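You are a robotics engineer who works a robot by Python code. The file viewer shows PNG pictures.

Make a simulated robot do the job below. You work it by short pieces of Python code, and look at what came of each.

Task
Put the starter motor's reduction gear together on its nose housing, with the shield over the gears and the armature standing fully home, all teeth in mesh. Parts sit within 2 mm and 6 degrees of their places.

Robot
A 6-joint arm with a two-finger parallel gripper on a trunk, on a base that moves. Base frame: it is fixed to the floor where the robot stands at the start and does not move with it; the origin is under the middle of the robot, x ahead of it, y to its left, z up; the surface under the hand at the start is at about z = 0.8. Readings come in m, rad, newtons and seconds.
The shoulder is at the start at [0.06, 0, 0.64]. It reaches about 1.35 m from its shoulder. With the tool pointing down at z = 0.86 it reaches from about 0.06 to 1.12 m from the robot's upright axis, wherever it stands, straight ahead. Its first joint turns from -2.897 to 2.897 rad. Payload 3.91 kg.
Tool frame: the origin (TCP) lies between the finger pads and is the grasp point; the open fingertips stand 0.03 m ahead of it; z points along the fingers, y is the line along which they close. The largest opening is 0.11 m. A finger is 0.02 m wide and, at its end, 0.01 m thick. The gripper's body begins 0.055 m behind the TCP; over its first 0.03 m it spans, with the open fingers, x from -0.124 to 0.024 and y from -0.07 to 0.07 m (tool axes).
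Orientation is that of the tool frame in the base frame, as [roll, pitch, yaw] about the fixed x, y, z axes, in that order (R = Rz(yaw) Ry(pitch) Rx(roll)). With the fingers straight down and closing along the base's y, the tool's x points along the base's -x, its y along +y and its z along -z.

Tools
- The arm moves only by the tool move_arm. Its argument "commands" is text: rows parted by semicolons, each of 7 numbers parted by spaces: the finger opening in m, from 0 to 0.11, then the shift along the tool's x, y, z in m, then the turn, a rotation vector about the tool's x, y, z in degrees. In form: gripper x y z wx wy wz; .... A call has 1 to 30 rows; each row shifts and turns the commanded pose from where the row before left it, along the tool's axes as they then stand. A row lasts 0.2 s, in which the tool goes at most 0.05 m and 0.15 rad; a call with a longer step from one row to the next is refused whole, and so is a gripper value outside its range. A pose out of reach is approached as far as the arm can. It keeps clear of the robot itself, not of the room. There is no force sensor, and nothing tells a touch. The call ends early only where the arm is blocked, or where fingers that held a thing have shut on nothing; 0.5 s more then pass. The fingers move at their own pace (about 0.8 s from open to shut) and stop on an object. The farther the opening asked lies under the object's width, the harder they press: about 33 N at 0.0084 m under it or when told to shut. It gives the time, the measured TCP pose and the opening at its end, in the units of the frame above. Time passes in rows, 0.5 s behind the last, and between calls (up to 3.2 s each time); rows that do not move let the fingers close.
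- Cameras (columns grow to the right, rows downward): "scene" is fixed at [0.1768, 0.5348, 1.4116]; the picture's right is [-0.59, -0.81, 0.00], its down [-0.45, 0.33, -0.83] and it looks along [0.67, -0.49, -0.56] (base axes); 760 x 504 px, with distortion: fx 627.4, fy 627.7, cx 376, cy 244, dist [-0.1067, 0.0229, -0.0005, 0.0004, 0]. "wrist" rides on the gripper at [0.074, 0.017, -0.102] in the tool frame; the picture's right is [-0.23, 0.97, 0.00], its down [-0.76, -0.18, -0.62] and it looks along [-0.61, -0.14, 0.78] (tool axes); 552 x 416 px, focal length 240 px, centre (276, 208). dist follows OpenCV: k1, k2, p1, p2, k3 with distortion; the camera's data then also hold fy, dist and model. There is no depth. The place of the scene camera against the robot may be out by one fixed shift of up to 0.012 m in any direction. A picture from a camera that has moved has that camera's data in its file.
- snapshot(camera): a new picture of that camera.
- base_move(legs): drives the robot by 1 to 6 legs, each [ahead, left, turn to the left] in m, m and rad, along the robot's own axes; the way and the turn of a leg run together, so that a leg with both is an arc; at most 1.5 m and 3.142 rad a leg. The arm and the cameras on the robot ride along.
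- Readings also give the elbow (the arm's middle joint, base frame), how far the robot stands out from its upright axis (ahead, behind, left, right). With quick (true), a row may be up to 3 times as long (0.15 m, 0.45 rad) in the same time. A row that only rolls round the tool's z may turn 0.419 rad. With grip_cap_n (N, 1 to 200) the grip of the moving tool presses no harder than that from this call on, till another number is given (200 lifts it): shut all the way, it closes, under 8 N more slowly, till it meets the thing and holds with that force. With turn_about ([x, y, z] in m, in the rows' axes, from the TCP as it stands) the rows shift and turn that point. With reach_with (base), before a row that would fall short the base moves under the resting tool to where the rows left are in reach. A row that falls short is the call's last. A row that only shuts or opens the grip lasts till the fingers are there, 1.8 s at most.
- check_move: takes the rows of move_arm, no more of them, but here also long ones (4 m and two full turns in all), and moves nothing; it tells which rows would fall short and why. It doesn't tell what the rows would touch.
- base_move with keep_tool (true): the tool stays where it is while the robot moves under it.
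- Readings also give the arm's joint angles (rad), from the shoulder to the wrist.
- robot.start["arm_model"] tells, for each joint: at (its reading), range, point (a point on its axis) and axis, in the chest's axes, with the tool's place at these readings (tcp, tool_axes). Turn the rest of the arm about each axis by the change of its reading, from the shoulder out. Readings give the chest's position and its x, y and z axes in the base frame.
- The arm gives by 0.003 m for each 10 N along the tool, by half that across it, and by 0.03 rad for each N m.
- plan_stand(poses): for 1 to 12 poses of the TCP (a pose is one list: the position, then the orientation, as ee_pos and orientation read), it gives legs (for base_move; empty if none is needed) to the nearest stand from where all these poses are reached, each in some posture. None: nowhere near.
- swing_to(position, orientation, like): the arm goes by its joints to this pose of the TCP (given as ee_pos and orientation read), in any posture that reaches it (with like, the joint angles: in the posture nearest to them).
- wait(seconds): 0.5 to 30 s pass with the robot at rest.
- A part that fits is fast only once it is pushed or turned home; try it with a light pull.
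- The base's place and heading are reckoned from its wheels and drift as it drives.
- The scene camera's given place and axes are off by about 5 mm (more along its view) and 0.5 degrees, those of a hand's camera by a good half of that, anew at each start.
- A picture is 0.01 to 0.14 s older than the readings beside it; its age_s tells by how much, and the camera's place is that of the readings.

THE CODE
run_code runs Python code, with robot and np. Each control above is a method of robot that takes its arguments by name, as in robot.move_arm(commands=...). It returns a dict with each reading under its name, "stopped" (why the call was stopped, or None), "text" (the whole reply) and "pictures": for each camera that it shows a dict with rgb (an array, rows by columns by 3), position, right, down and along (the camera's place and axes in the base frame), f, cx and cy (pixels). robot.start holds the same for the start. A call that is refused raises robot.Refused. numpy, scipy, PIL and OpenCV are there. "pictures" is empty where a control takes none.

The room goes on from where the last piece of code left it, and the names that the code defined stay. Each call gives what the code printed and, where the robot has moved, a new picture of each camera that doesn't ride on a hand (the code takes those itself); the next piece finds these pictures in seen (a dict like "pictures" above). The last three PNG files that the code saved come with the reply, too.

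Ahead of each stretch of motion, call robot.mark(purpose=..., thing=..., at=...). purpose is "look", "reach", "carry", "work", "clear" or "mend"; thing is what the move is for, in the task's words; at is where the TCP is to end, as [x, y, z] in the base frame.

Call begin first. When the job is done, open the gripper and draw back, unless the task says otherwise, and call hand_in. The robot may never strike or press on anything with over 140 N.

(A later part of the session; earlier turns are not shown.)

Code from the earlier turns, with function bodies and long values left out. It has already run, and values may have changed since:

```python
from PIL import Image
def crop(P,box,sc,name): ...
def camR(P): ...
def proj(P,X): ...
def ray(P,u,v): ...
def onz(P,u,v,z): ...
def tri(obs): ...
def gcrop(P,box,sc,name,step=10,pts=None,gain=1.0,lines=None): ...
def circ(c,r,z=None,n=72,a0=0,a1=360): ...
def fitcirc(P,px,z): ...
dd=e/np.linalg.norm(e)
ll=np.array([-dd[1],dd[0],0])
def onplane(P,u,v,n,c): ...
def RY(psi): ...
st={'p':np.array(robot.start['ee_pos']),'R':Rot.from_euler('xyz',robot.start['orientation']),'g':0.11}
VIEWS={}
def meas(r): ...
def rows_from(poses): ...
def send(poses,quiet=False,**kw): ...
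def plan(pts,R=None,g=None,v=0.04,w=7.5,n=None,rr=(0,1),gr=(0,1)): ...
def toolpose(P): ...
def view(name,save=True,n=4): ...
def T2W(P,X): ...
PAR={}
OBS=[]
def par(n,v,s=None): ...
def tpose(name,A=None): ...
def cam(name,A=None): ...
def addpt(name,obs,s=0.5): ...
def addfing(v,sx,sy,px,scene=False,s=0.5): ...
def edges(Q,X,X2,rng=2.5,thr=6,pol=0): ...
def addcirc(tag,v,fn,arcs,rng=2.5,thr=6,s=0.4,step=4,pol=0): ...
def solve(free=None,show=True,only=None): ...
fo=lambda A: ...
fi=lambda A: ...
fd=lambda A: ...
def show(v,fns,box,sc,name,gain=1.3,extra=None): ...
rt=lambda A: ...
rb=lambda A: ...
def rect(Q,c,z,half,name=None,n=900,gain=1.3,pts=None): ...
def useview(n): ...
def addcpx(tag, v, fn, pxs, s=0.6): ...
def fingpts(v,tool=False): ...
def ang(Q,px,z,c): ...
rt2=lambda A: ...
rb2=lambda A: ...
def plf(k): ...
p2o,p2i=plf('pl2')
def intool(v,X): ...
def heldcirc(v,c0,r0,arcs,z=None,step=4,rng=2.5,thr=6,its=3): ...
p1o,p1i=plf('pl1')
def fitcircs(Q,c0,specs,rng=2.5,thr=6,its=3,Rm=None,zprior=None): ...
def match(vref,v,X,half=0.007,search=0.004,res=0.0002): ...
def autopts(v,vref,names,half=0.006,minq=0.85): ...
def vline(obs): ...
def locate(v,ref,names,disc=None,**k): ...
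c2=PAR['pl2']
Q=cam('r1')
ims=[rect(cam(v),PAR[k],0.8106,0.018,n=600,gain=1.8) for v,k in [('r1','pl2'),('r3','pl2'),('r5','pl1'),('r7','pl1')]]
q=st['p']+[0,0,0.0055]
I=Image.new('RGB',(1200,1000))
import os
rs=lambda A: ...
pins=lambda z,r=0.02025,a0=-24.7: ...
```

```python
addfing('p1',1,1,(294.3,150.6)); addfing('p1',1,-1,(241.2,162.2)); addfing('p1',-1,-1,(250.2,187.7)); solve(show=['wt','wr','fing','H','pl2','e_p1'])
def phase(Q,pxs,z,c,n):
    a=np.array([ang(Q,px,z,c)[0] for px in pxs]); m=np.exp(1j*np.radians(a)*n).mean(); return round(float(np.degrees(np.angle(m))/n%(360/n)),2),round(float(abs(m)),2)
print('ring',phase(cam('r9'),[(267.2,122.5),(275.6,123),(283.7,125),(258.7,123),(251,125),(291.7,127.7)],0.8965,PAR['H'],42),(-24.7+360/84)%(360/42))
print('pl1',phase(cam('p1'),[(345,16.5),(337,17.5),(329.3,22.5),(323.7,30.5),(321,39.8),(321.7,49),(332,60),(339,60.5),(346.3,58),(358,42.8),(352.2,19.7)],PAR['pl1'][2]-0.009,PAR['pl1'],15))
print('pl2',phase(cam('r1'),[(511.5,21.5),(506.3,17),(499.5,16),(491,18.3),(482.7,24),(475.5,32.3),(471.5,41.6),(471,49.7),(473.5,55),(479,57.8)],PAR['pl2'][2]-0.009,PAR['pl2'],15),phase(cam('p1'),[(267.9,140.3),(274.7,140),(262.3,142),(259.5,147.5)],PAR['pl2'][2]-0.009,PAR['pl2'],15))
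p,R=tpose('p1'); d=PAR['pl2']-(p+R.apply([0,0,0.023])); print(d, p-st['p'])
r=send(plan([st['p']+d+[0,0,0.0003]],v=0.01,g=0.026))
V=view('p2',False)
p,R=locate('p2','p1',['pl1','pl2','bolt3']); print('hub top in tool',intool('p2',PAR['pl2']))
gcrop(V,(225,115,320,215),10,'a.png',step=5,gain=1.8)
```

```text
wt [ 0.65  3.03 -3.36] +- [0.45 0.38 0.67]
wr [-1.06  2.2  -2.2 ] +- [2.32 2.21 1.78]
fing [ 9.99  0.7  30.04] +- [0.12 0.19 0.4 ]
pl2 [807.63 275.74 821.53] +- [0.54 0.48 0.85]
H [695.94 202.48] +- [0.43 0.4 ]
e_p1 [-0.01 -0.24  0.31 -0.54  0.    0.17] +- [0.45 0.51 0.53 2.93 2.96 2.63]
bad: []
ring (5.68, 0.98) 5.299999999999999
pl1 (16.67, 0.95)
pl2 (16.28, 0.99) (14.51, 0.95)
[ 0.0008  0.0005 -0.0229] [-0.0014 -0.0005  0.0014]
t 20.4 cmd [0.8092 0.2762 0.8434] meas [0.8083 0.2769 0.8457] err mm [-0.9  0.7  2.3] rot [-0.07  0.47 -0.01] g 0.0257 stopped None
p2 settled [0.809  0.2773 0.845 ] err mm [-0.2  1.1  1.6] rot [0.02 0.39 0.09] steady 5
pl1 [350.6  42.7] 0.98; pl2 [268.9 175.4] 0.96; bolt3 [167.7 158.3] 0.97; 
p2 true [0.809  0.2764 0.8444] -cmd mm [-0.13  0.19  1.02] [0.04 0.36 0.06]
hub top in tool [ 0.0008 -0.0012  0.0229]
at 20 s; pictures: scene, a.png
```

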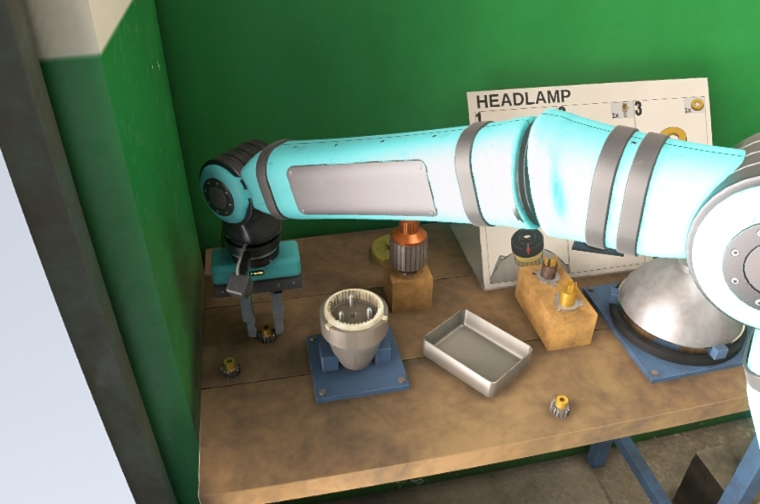

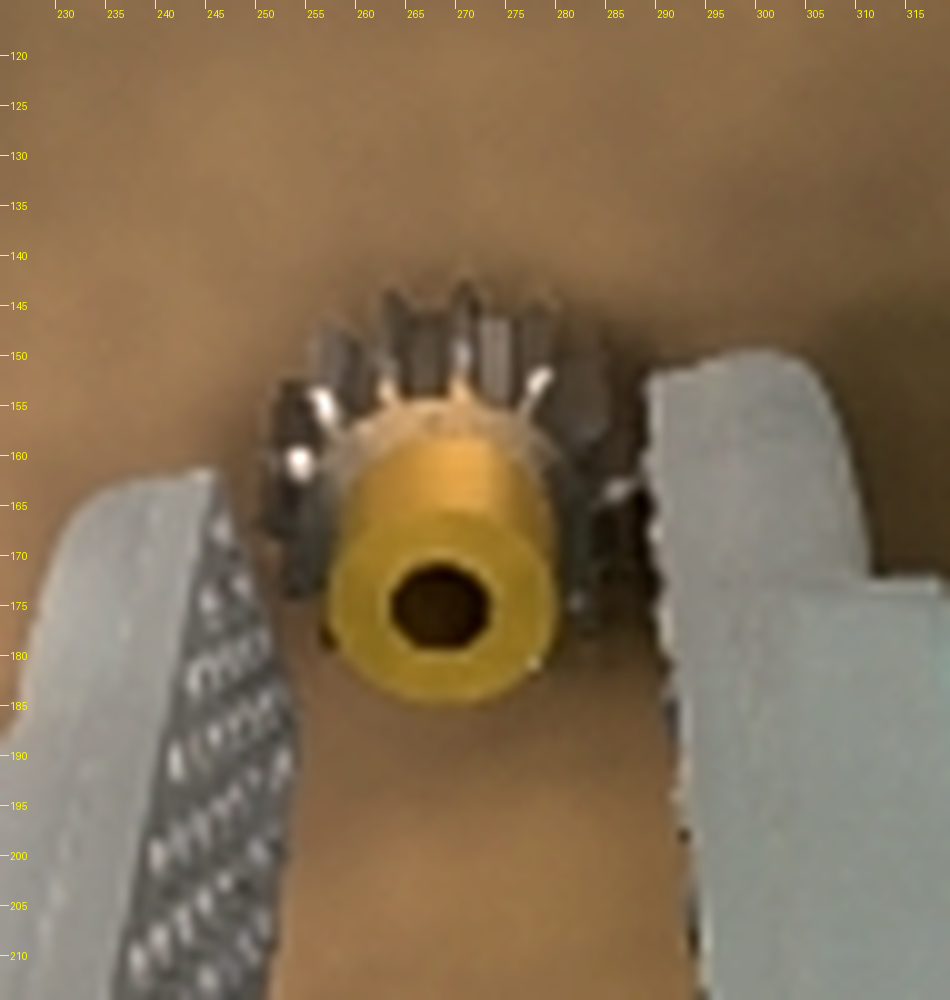

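```python
q=st['p']+[-0.0005,-0.0007,0]
r=send([(q,st['R'],0.02),(q,st['R'],0.0)],grip_cap_n=20)
assert 0.010<r['gripper_width']<0.016
V=view('p3',False)
PIN=pins(0.9025); print(PIN)
robot.mark(purpose='carry',thing='first planet gear',at=[PIN[0][0],PIN[0][1],0.93])
t=PIN[0]+[0.0012,-0.0003,0]
r=send(plan([(*st['p'][:2],0.985),(t[0],t[1],0.995),(t[0],t[1],0.951)],RY(-16.5),v=0.03))
V=view('p4')
gcrop(V,(215,95,335,215),9,'a.png',step=5,gain=1.3)
```

```text
t 21.4 cmd [0.8087 0.2755 0.8434] meas [0.8085 0.2768 0.8455] err mm [-0.2  1.3  2.1] rot [0.23 0.15 0.16] g 0.0127 stopped None
p3 settled [0.809  0.2757 0.8461] err mm [0.4 0.2 2.7] rot [0.24 0.18 0.09] steady 5
[[0.7143 0.194  0.9025]
 [0.6794 0.1908 0.9025]
 [0.6941 0.2226 0.9025]]
t 24.3 cmd [0.7155 0.1937 0.951 ] meas [0.7135 0.1952 0.9531] err mm [-2.   1.5  2.1] rot [0.1  0.03 0.02] g 0.0128 stopped None
p4 settled [0.7138 0.1949 0.9521] err mm [-1.7  1.2  1.1] rot [0.1  0.04 0.15] steady 5
at 24 s; pictures: scene, w.png, a.png
```

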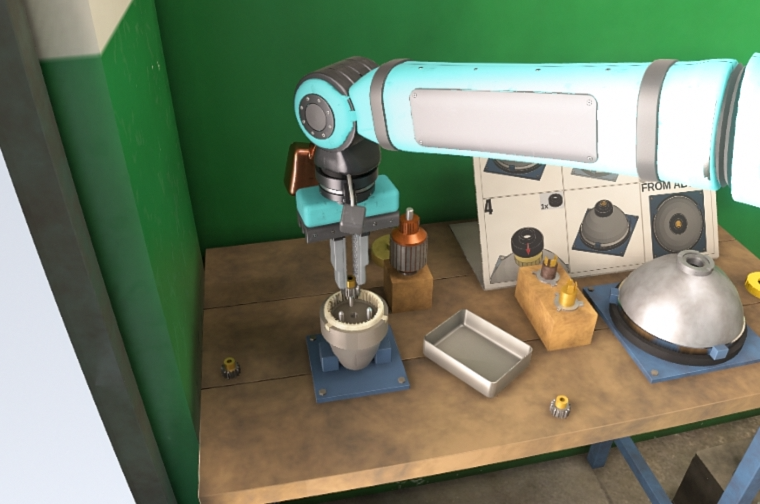

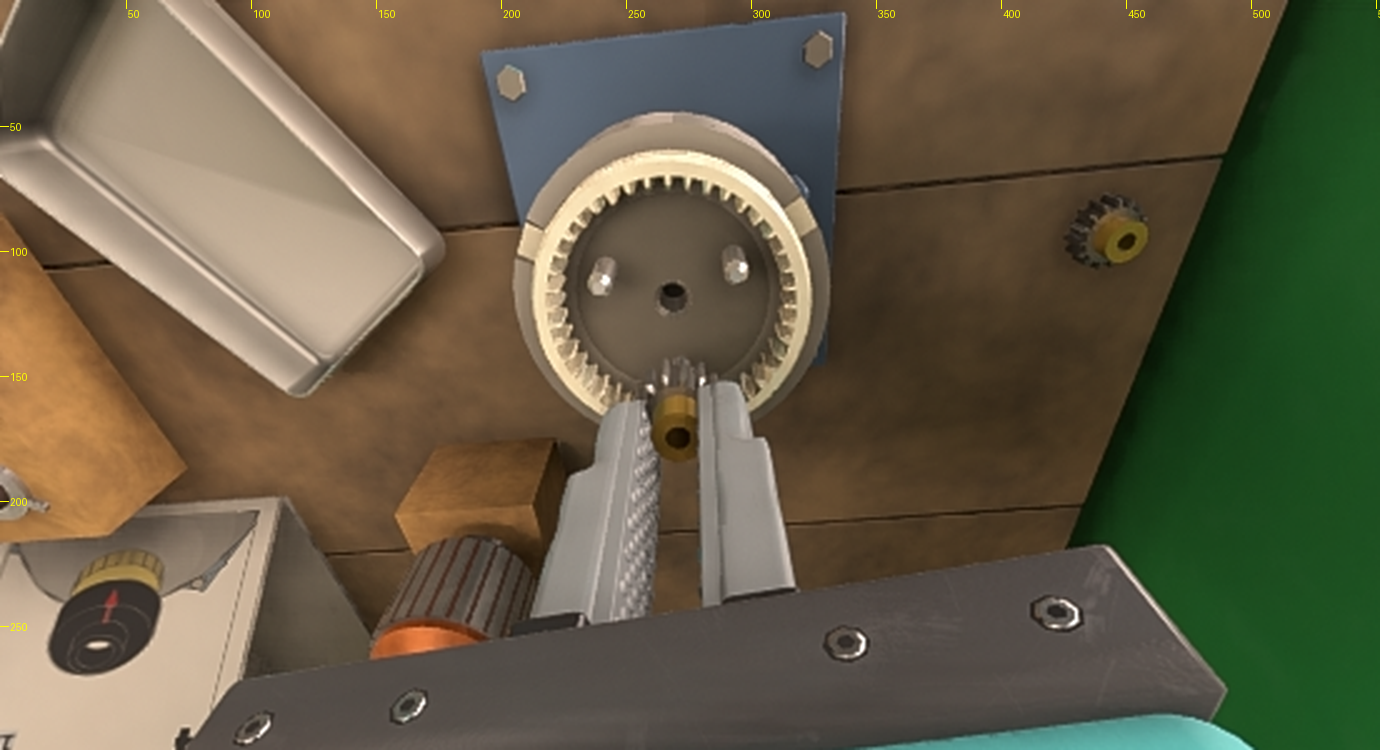

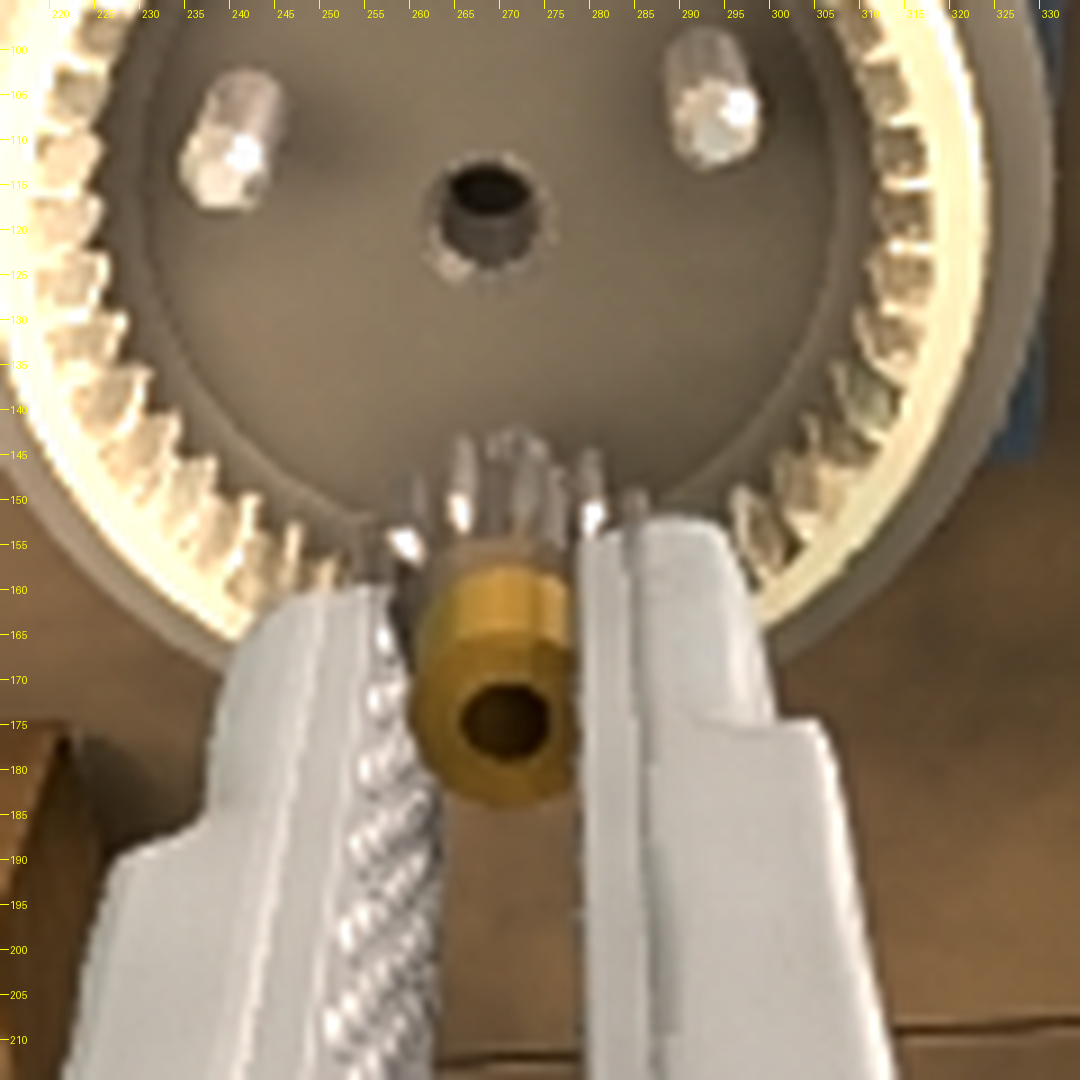

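```python
p,R=locate('p3','p2',['pl1','bolt3']); hz=intool('p3',PAR['pl2'])[2]; print('hub z',hz)
def heldpl(v,hz,c0=(0.0005,0)):
    c,e,f,X=fitcircs(cam('T:'+v),[*c0,hz],[(PAR['PL'][1],0,[(0,360)],15)],rng=2,thr=3,zprior=(hz,0.00002)); print(v,'bore in tool',np.round(c*1000,2),e,f); return c
heldpl('p3',hz); hc=heldpl('p4',hz)
def lochous(v,ref,pts=['bolt1','bolt2','pl1','platec'],disc=[(40,270)],ring=[(10,80),(235,300)],rim=[(10,80),(235,300)]):
    useview(v); OBS[:]=[o for o in OBS if not o[0].endswith('@'+v)]; autopts(v,ref,pts,minq=0.8); solve(['e_'+v],show=False)
    for it in range(3):
        if disc: addcirc('Hd',v,fd,disc,thr=1.,step=6,rng=1.5)
        if ring: addcirc('Rs',v,rs,ring,rng=1.5)
        if rim: addcirc('Ho',v,fo,rim,rng=1.5,thr=3)
        solve(['e_'+v],show=(it==2))
    p,R=tpose(v); print(v,'true',p,'-cmd mm',np.round((p-VIEWS[v]['cp'])*1000,2),np.round((R*VIEWS[v]['cR'].inv()).as_rotvec(degrees=True),2)); return p,R
lochous('p4','r9',['bolt1','bolt2','pl1','platec','hole'])
solve(show=['wt','wr','H','Hrim','Hdisc','Rs','e_p4'])
hz=intool('p3',PAR['pl2'])[2]; hc=heldpl('p4',hz); PIN=pins(0.9025)
p,R=tpose('p4'); bot=p+R.apply(hc+[0,0,0.022]); print('bottom',bot,'pin',PIN[0],'off',(PIN[0]-bot)*1000)
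gt=p+R.apply(hc+[0,0,0.009])
print('phase',phase(cam('p4'),[(265.6,151.3),(272.3,152),(280.2,151.8),(259.5,155)],gt[2]-0.0005,gt,15),phase(cam('p4'),[(265.8,143.5),(280,145),(285.3,149.3),(260.5,147)],bot[2]+0.001,bot,15))
def teeth(c,ph,r,n=15): return circ(c,r,n=n+1,a0=ph,a1=ph+360)
show('p4',[rs,fo,fd],(195,35,345,200),7,'a.png',gain=1.1,extra=np.r_[circ(p+R.apply(hc),0.00708,n=25),teeth(bot+[0,0,.001],0.3,0.0125)])
show('S:p4',[rs,fo],(315,260,395,340),13,'b.png',gain=1.1,extra=np.r_[circ(p+R.apply(hc),0.00708,n=25),teeth(bot,0.3,0.0125),PIN])
```

```text
pl1 [351.4  43.8] 0.99; bolt3 [169.6 157.9] 0.95; 
p3 true [0.8082 0.276  0.8459] -cmd mm [-0.48  0.5   2.44] [0.24 0.19 0.15]
hub z 0.02431640653834419
p3 bore in tool [ 0.2  -0.03 24.32] 0.07 1.0
p4 bore in tool [ 0.19 -0.05 24.32] 0.12 1.0
bolt1 [327.1  19.6] 0.89; bolt2 [204.   32.6] 0.95; pl1 [450.1  96.6] 0.97; platec [337.6  11.5] 0.37; hole [267.9 119.5] 0.93; 
e_p4 [ 0.1  -0.42  0.91 -1.34 -1.51  1.12] +- [0.21 0.16 0.21 1.66 1.97 1.42]
bad: [('hole@p4', 1.4)]
p4 true [0.7139 0.1945 0.953 ] -cmd mm [-1.64  0.8   2.  ] [ 0.02 -0.05  0.22]
wt [ 0.71  2.99 -3.37] +- [0.44 0.36 0.67]
wr [-1.33  2.48 -1.86] +- [2.25 2.09 1.72]
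H [696.01 202.55] +- [0.4  0.37]
Hrim [892.89  43.01  37.42] +- [0.67 0.14 0.13]
Hdisc [884.63  27.43] +- [0.69 0.09]
Rs [695.62 202.74 898.4 ] +- [0.5  0.43 0.81]
e_p4 [ 0.14 -0.31  0.84 -1.27 -1.31  0.9 ] +- [0.39 0.37 0.4  1.97 2.18 1.68]
bad: []
p4 bore in tool [ 0.09 -0.07 24.48] 0.12 1.0
bottom [0.7139 0.1946 0.9064] pin [0.7144 0.1941 0.9025] off [ 0.5473 -0.5124 -3.9485]
phase (0.17, 0.89) (23.86, 0.91)
at 24 s; pictures: a.png, b.png
```

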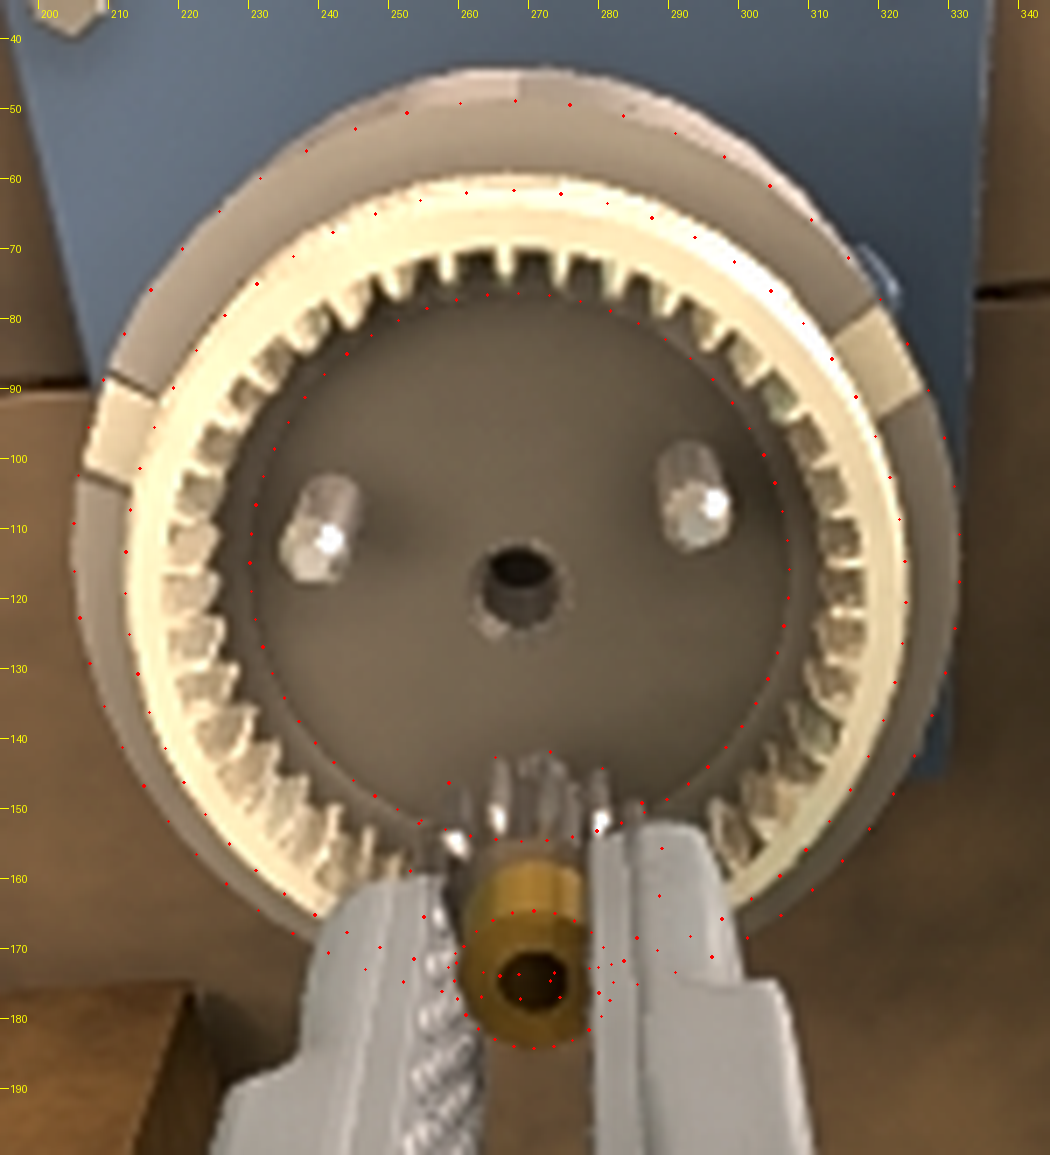

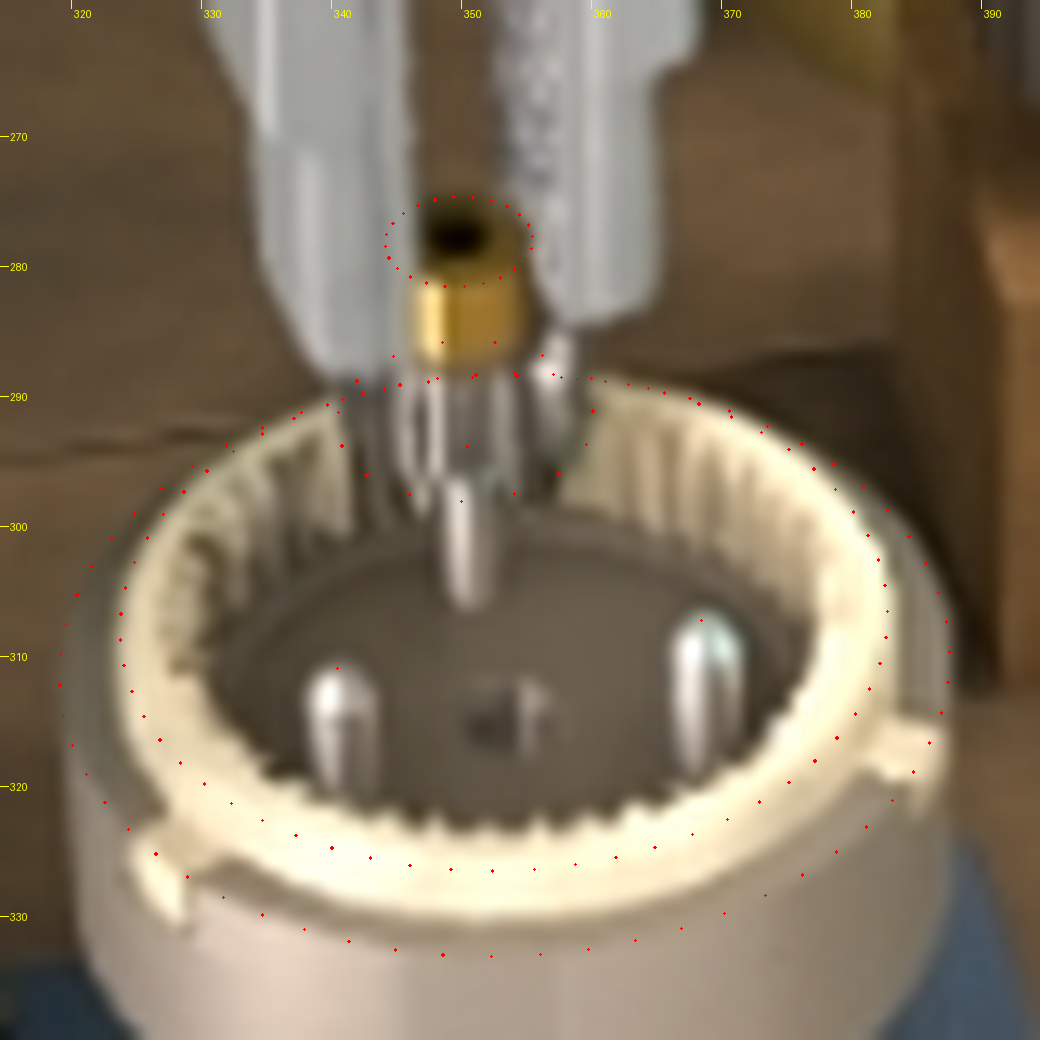

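```python
r=send(plan([(0.7151,0.1936,0.9458)],n=3))
V=view('p5',False)
def plcheck(v,ref,k,hz,**kw):
    p,R=lochous(v,ref,**kw); hc=heldpl(v,hz); bot=p+R.apply(hc+[0,0,0.022]); print('bottom',bot,'to pin mm',np.round((PIN[k]-bot)*1000,2),'above floor',round((bot[2]-PAR['Hdisc'][0])*1000,2)); return PIN[k]-bot
off=plcheck('p5','p4',0,hz)
gcrop(V,(215,95,335,215),8,'a.png',step=5,gain=1.2); gcrop(V['scene'],(315,260,395,340),11,'b.png')
```

```text
t 25.4 cmd [0.7151 0.1936 0.9458] meas [0.7135 0.1943 0.9468] err mm [-1.6  0.7  1. ] rot [0.1  0.03 0.02] g 0.0128 stopped None
p5 settled [0.7139 0.1937 0.9466] err mm [-1.2  0.1  0.8] rot [0.2  0.02 0.11] steady 5
bolt1 [329.1  18.5] 0.96; bolt2 [203.2  32.5] 0.93; pl1 [454.5  97.6] 0.98; platec [340.7   4. ] 0.96; 
e_p5 [ 0.15 -0.12  1.   -1.69 -0.13  1.16] +- [0.2  0.15 0.2  1.57 1.9  1.33]
bad: [('platec@p5', 2.3)]
p5 true [0.714  0.1936 0.9476] -cmd mm [-1.06 -0.05  1.83] [0.11 0.01 0.18]
p5 bore in tool [ 0.08 -0.06 24.48] 0.09 1.0
bottom [0.7139 0.1936 0.9012] to pin mm [0.47 0.49 1.35] above floor 16.53
at 25 s; pictures: scene, a.png, b.png
```

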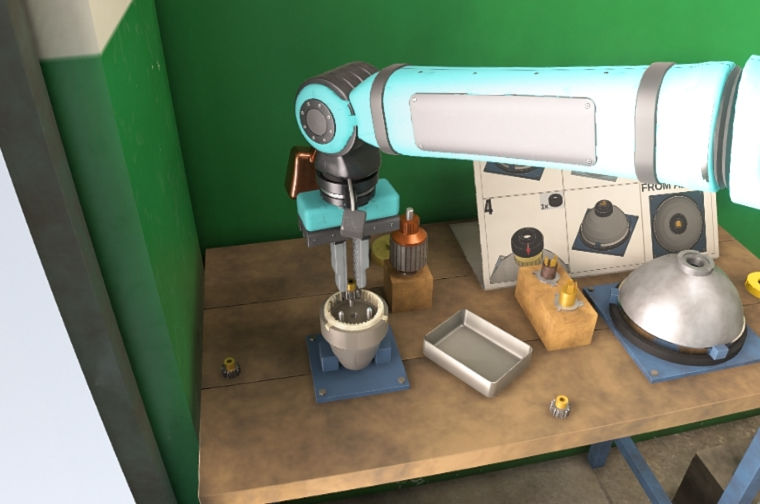

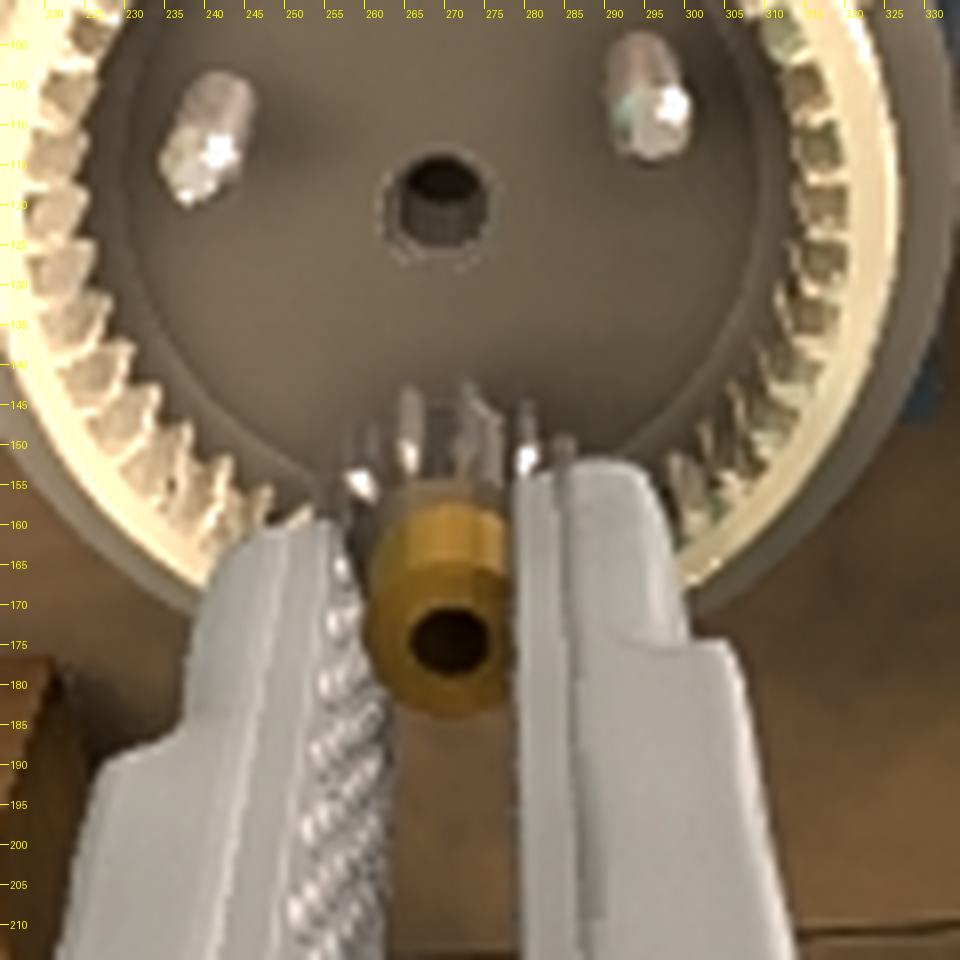

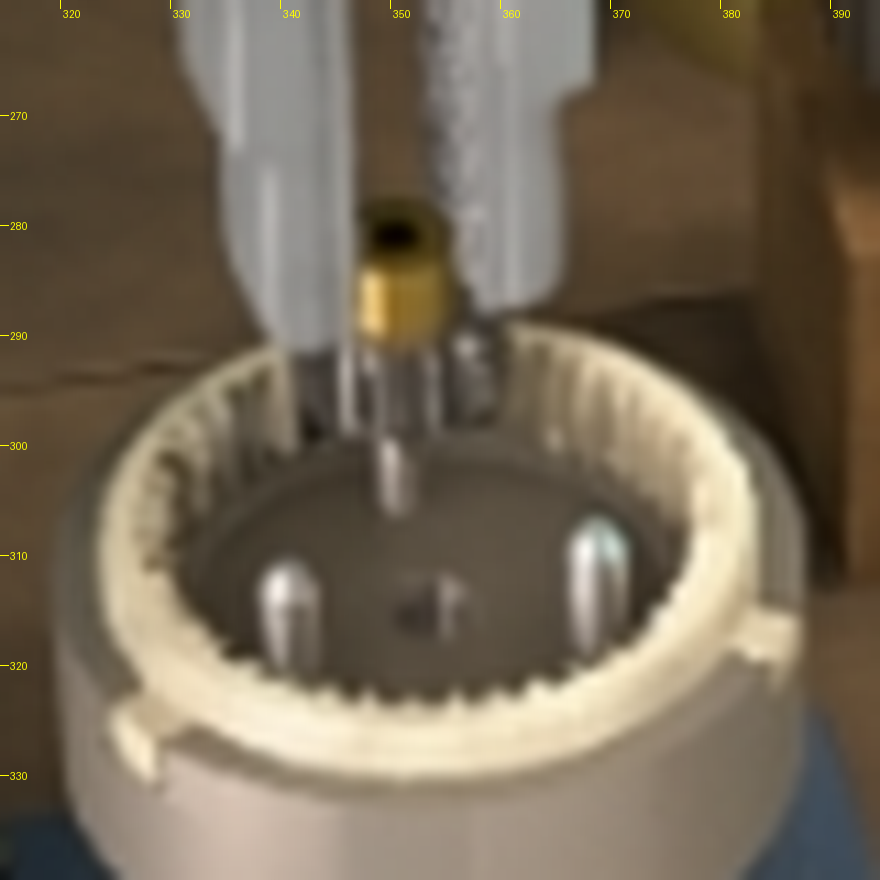

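```python
OBS[:]=[o for o in OBS if o[0]!='platec@p5']
q=st['p']+[0.0003,0.0004,0]
r=send([(q+[0,0,-z],st['R'],0.) for z in (0.001,0.003,0.0055,0.008)])
if r['ee_pos'][2]-st['p'][2]<0.0032:
    r=send([(q+[0,0,-z],st['R'],0.) for z in (0.011,0.014,0.0162,0.0172)])
V=view('p6',False)
off=plcheck('p6','p5',0,hz,pts=['bolt1','bolt2','pl1'])
gcrop(V,(215,95,335,215),8,'a.png',step=5,gain=1.2); gcrop(V['scene'],(315,260,395,340),11,'b.png')
```

```text
t 26.6 cmd [0.7154 0.194  0.9378] meas [0.7145 0.1951 0.9398] err mm [-0.9  1.1  2. ] rot [ 0.09 -0.03  0.02] g 0.0128 stopped None
t 27.6 cmd [0.7154 0.194  0.9286] meas [0.7137 0.1957 0.9305] err mm [-1.7  1.7  1.9] rot [ 0.09 -0.03  0.02] g 0.0128 stopped None
p6 settled [0.715  0.1937 0.9303] err mm [-0.4 -0.3  1.7] rot [ 0.19 -0.06  0.07] steady 5
bolt1 [332.7  19.3] 0.93; bolt2 [197.8  33.7] 0.95; pl1 [465.4 102.9] 0.98; 
e_p6 [-0.85  0.25  0.94 -1.78  1.09  1.94] +- [0.17 0.12 0.17 1.55 1.82 1.31]
bad: []
p6 true [0.7142 0.1939 0.9313] -cmd mm [-1.25 -0.06  2.68] [0.08 0.01 0.18]
p6 bore in tool [ 0.05 -0.04 24.48] 0.39 0.88
bottom [0.7141 0.194  0.8848] to pin mm [ 0.32  0.11 17.7 ] above floor 0.17
at 28 s; pictures: scene, a.png, b.png
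```

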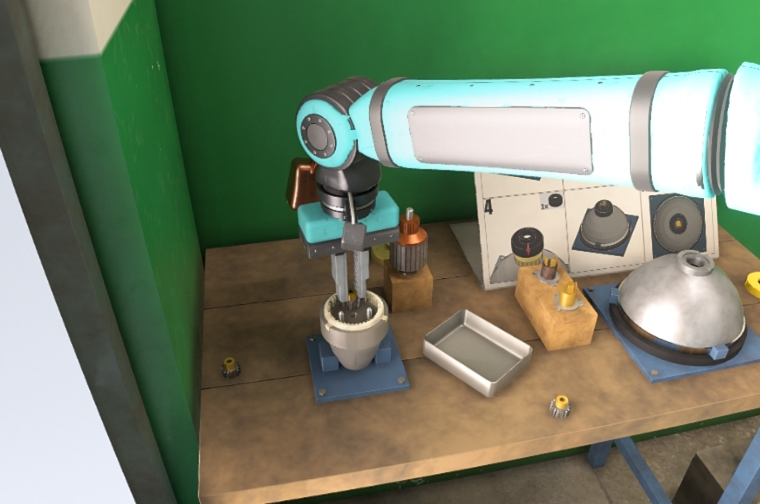

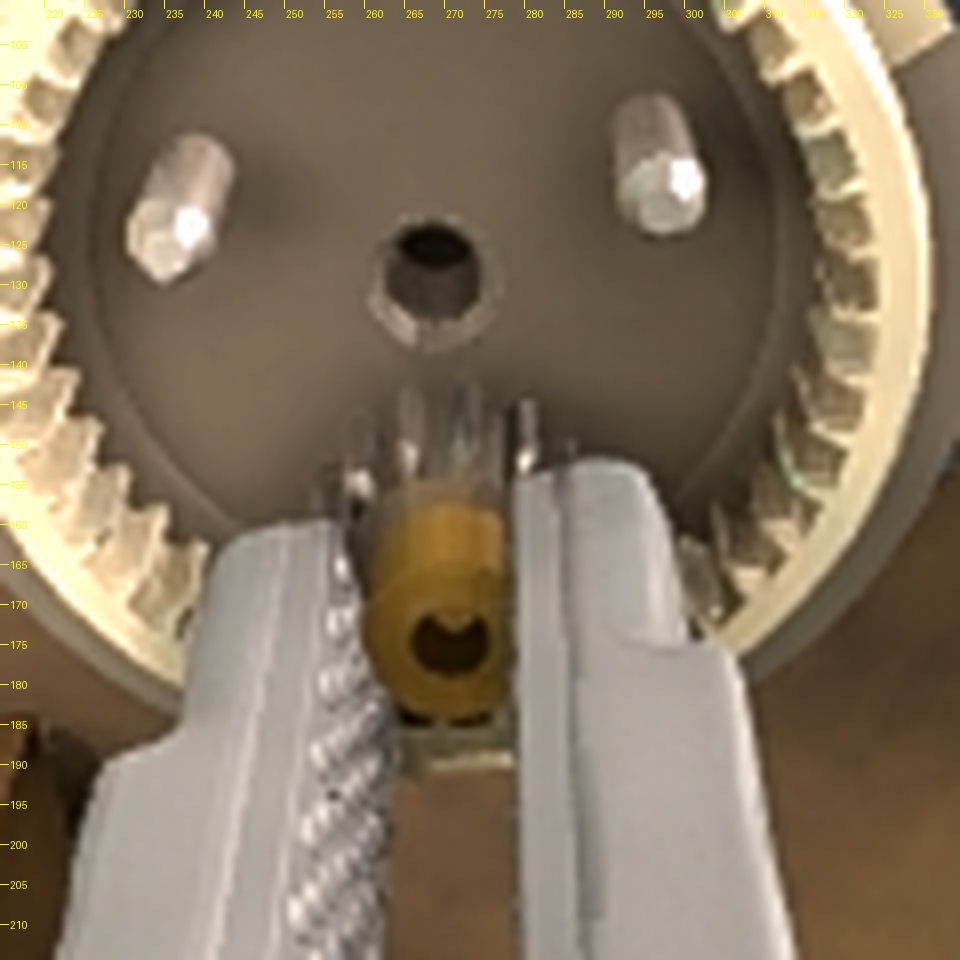

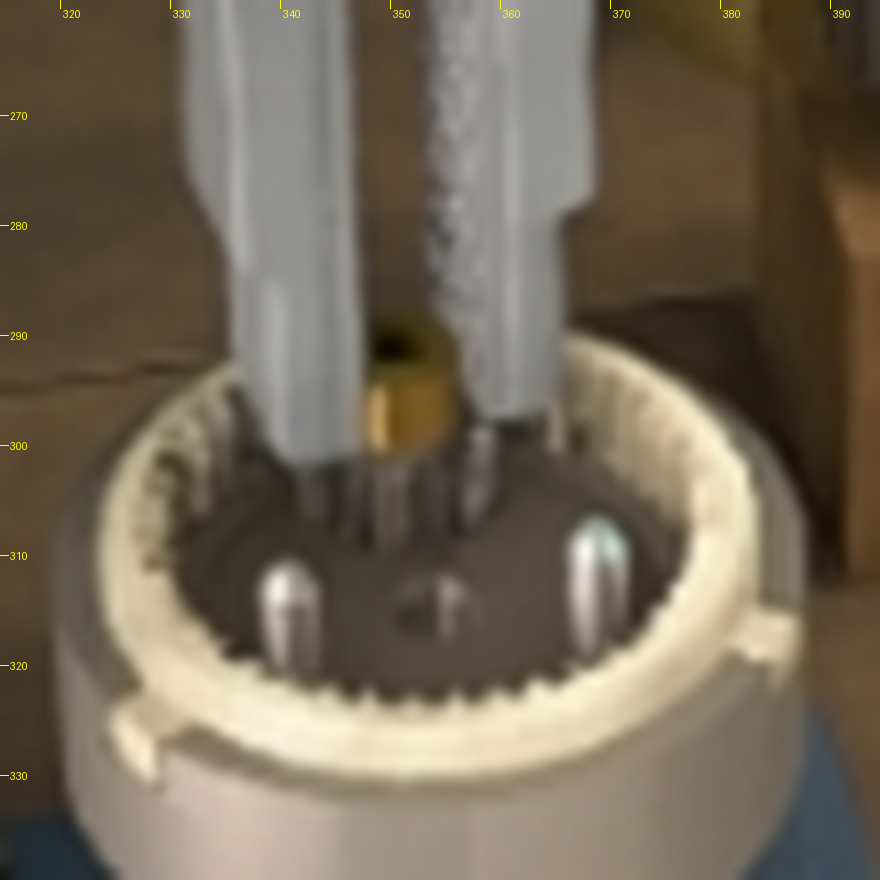

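```python
print(vline([('S',(101,55)),('S',(150,262)),('S',(198,442)),('h1',(485,86)),('h1',(550,108)),('start',(548,108))]))
print('pl1',PAR['pl1']@dd,PAR['pl1']@ll, 'H',PAR['H']@dd[:2],PAR['H']@ll[:2])
p,R=tpose('p2'); Q=cam('S:p2')
L=[]
for lo in (0.055,0.065):
  for dz,d0,d1 in [(0.205,-0.04,0.04),(0.1,-0.024,0.024)]:
    L.append(proj(Q,[p+ll*lo+dd*x+[0,0,dz] for x in (d0,d1)]))
gcrop(Q,(180,120,320,350),5,'a.png',lines=L,gain=1.5)
for px,do in [((200.5,180),0),((200.5,180),-0.02),((200.5,180),0.02),((212,250),0.024)]:
    q=onplane(Q,*px,dd,p@dd+do); print(px,(q-p)@ll,q[2]-p[2])
p,R=tpose('r7')
for do in (0.08,0.12):
    q=onplane(Q,299.3,205,dd,p@dd+do); print('copper',(q-p)@ll,q[2]-p[2])
```

```text
(array([0.735 , 0.4207]), np.float64(0.4913590513333491), np.float64(0.6897783075216537), array([ 0.001 , -0.0002, -0.0007, -0.    ,  0.0002, -0.0002]))
pl1 0.5607364350929157 0.6404119687993679 H 0.5472654802877875 0.4753440036689456
(200.5, 180) 0.05031142838291432 0.21387095472937034
(200.5, 180) 0.04799525745695097 0.22429693383319893
(200.5, 180) 0.05262759930887762 0.20344497562554154
(212, 250) 0.0546094386429179 0.0982125757709792
copper 0.05191132991043055 0.08152503719260717
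copper 0.049811173460098404 0.05779809219877097
at 28 s; pictures: a.png
```

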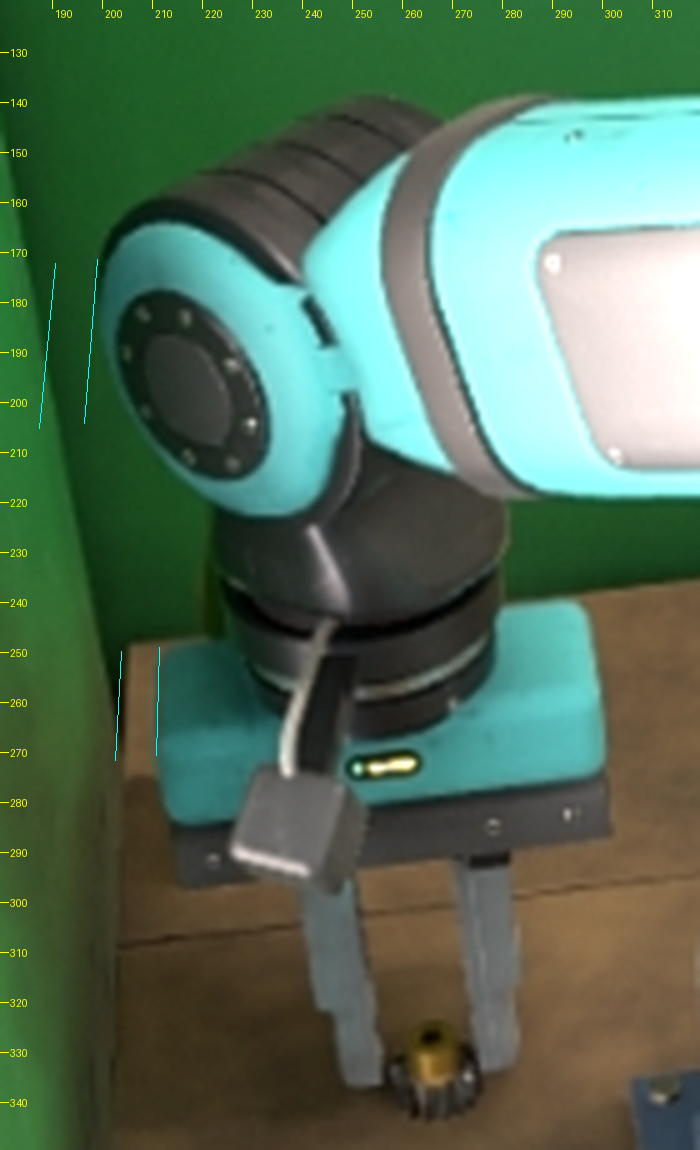

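```python
robot.mark(purpose='clear',thing='first planet gear',at=[0.7154,0.194,0.93])
r=send([(st['p']+[0,0,0.001],st['R'],0.026),(st['p']+[0,0,0.001],st['R'],0.026)])
g1=PAR['pl1']-ll*0.013
robot.mark(purpose='reach',thing='second planet gear',at=[g1[0],g1[1],0.8445])
h=PAR['pl1']-ll*0.018
r=send(plan([(*st['p'][:2],0.975),(h[0]-0.004,h[1]-0.008,0.965),(h[0],h[1],0.864)],RY(-24.75),g=0.052,gr=(0.25,0.8),rr=(0.1,0.55),v=0.03))
V=view('q1')
p,R=locate('q1','p1',['pl1','bolt3']); print('hub top in tool',intool('q1',PAR['pl1']),'l',p@ll)
gcrop(V['scene'],(170,270,400,400),6,'b.png',gain=1.2)
```

```text
t 28.3 cmd [0.7154 0.194  0.9296] meas [0.7139 0.1957 0.93  ] err mm [-1.5  1.7  0.4] rot [ 0.03 -0.01  0.02] g 0.0257 stopped None
t 31.0 cmd [0.7698 0.3305 0.864 ] meas [0.768  0.3326 0.8664] err mm [-1.8  2.1  2.4] rot [-0.21  0.03 -0.04] g 0.0518 stopped None
q1 settled [0.7679 0.3316 0.8661] err mm [-1.9  1.1  2.1] rot [-0.18  0.01  0.  ] steady 5
pl1 [297.6 157.5] 0.94; bolt3 [176.3 214.6] 0.84; 
q1 true [0.768  0.3315 0.8659] -cmd mm [-1.79  1.05  1.9 ] [-0.18  0.    0.04]
hub top in tool [-0.002   0.0179  0.044 ] l 0.6226101627959112
at 31 s; pictures: scene, w.png, b.png
```

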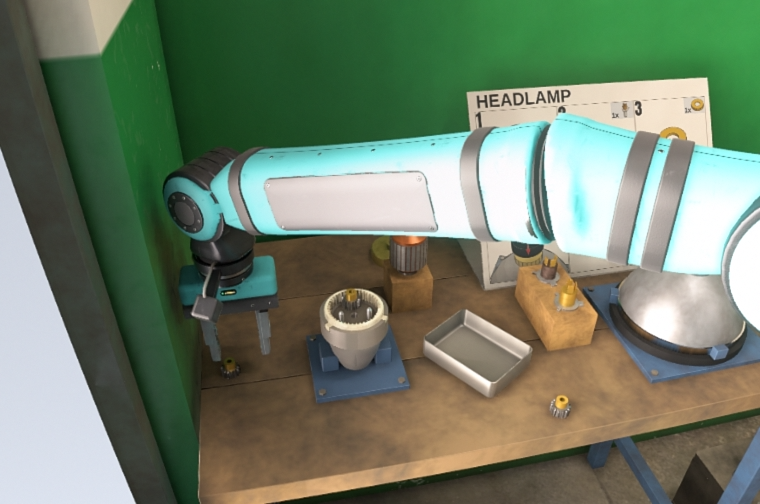

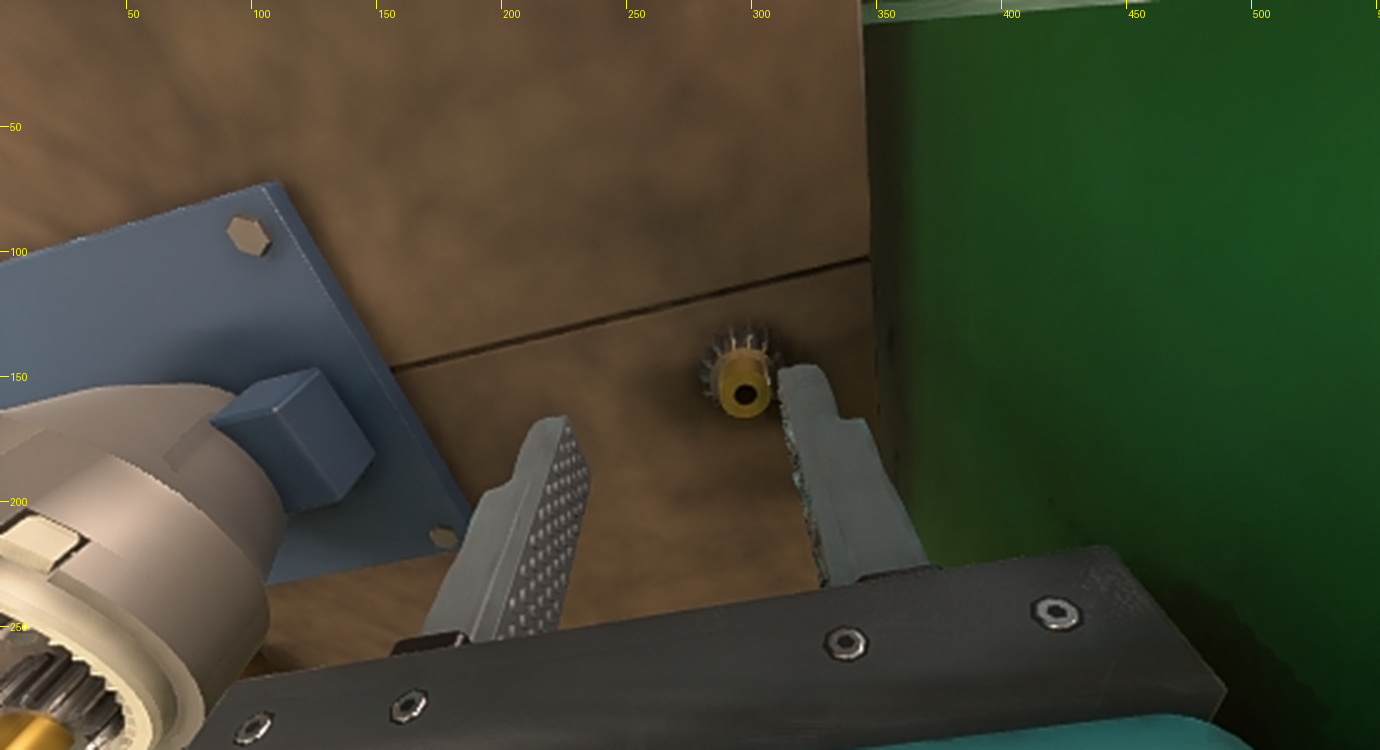

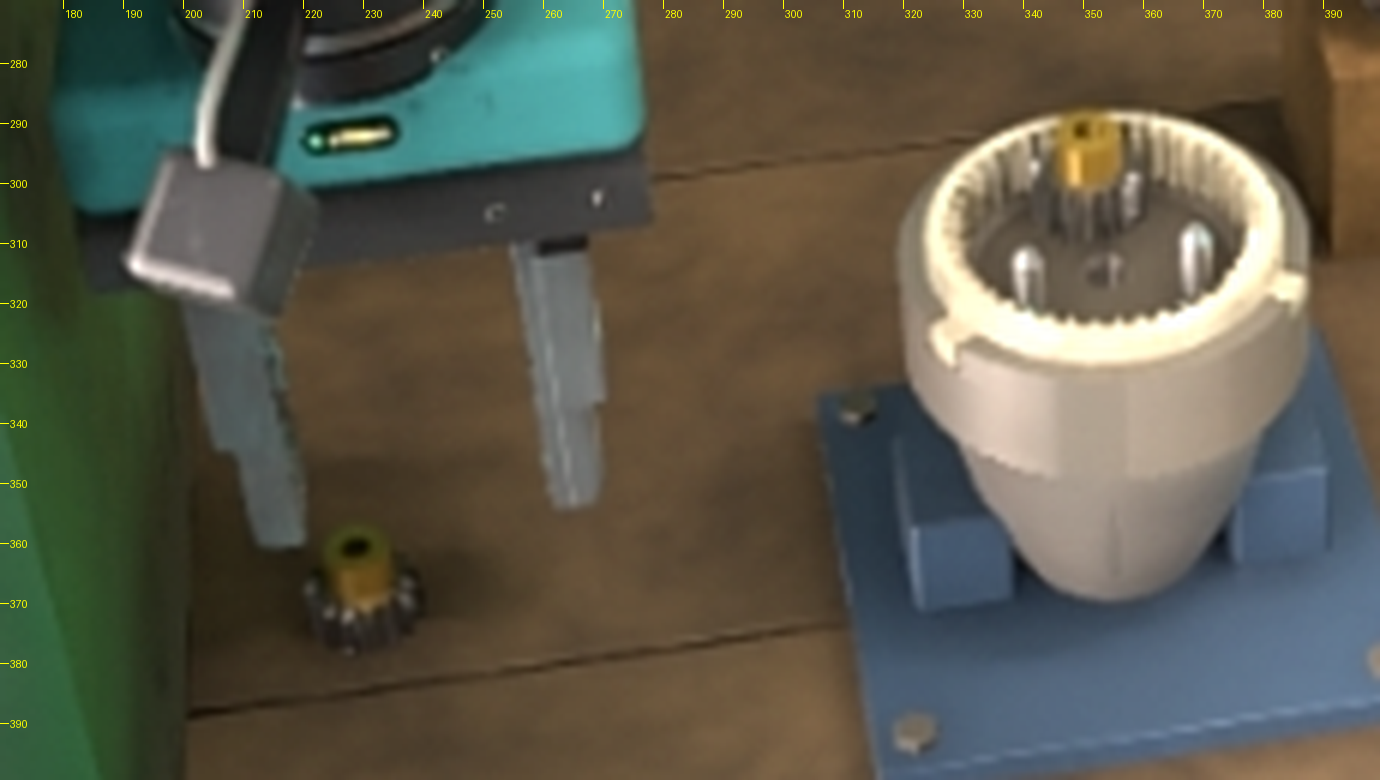

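```python
q=np.array([g1[0]+0.001,g1[1]-0.0005,0.8433])
r=send(plan([q],v=0.01,g=0.048))
V=view('q2',False)
addpt('bolt1',{'q1':(99,93.8)}); solve(['e_q1'],show=False)
p,R=locate('q2','q1',['pl1','bolt3','bolt1']); t=intool('q2',PAR['pl1']); print('hub top in tool',t,'l',p@ll)
if abs(t[0])<0.003 and 0.0218<t[2]<0.0255 and 'pl1@q2' in [o[0] for o in OBS]:
    r=send([(q,st['R'],g) for g in (0.04,0.032,0.024,0.017,0.0)],grip_cap_n=20)
    V=view('q3',False)
gcrop(V,(215,115,335,215),9,'a.png',step=5,gain=1.8)
```

```text
t 32.0 cmd [0.7729 0.3345 0.8433] meas [0.7695 0.3368 0.8447] err mm [-3.4  2.3  1.4] rot [-0.21  0.03 -0.04] g 0.049 stopped None
q2 settled [0.7713 0.3351 0.8449] err mm [-1.7  0.6  1.6] rot [-0.28  0.08 -0.01] steady 5
pl1 [290.9 174. ] 0.94; bolt3 [162.3 231.5] 0.81; bolt1 [ 68.9 104.1] 0.96; 
q2 true [0.7706 0.3365 0.8457] -cmd mm [-2.29  1.98  2.41] [-0.28  0.12 -0.05]
hub top in tool [-0.0018  0.0123  0.0237] l 0.6282142929976268
t 33.8 cmd [0.7729 0.3345 0.8433] meas [0.7695 0.3366 0.8443] err mm [-3.4  2.1  1. ] rot [-0.16  0.01 -0.04] g 0.0131 stopped None
q3 settled [0.7712 0.335  0.8447] err mm [-1.7  0.4  1.4] rot [-0.18  0.06 -0.  ] steady 5
at 34 s; pictures: scene, a.png
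```

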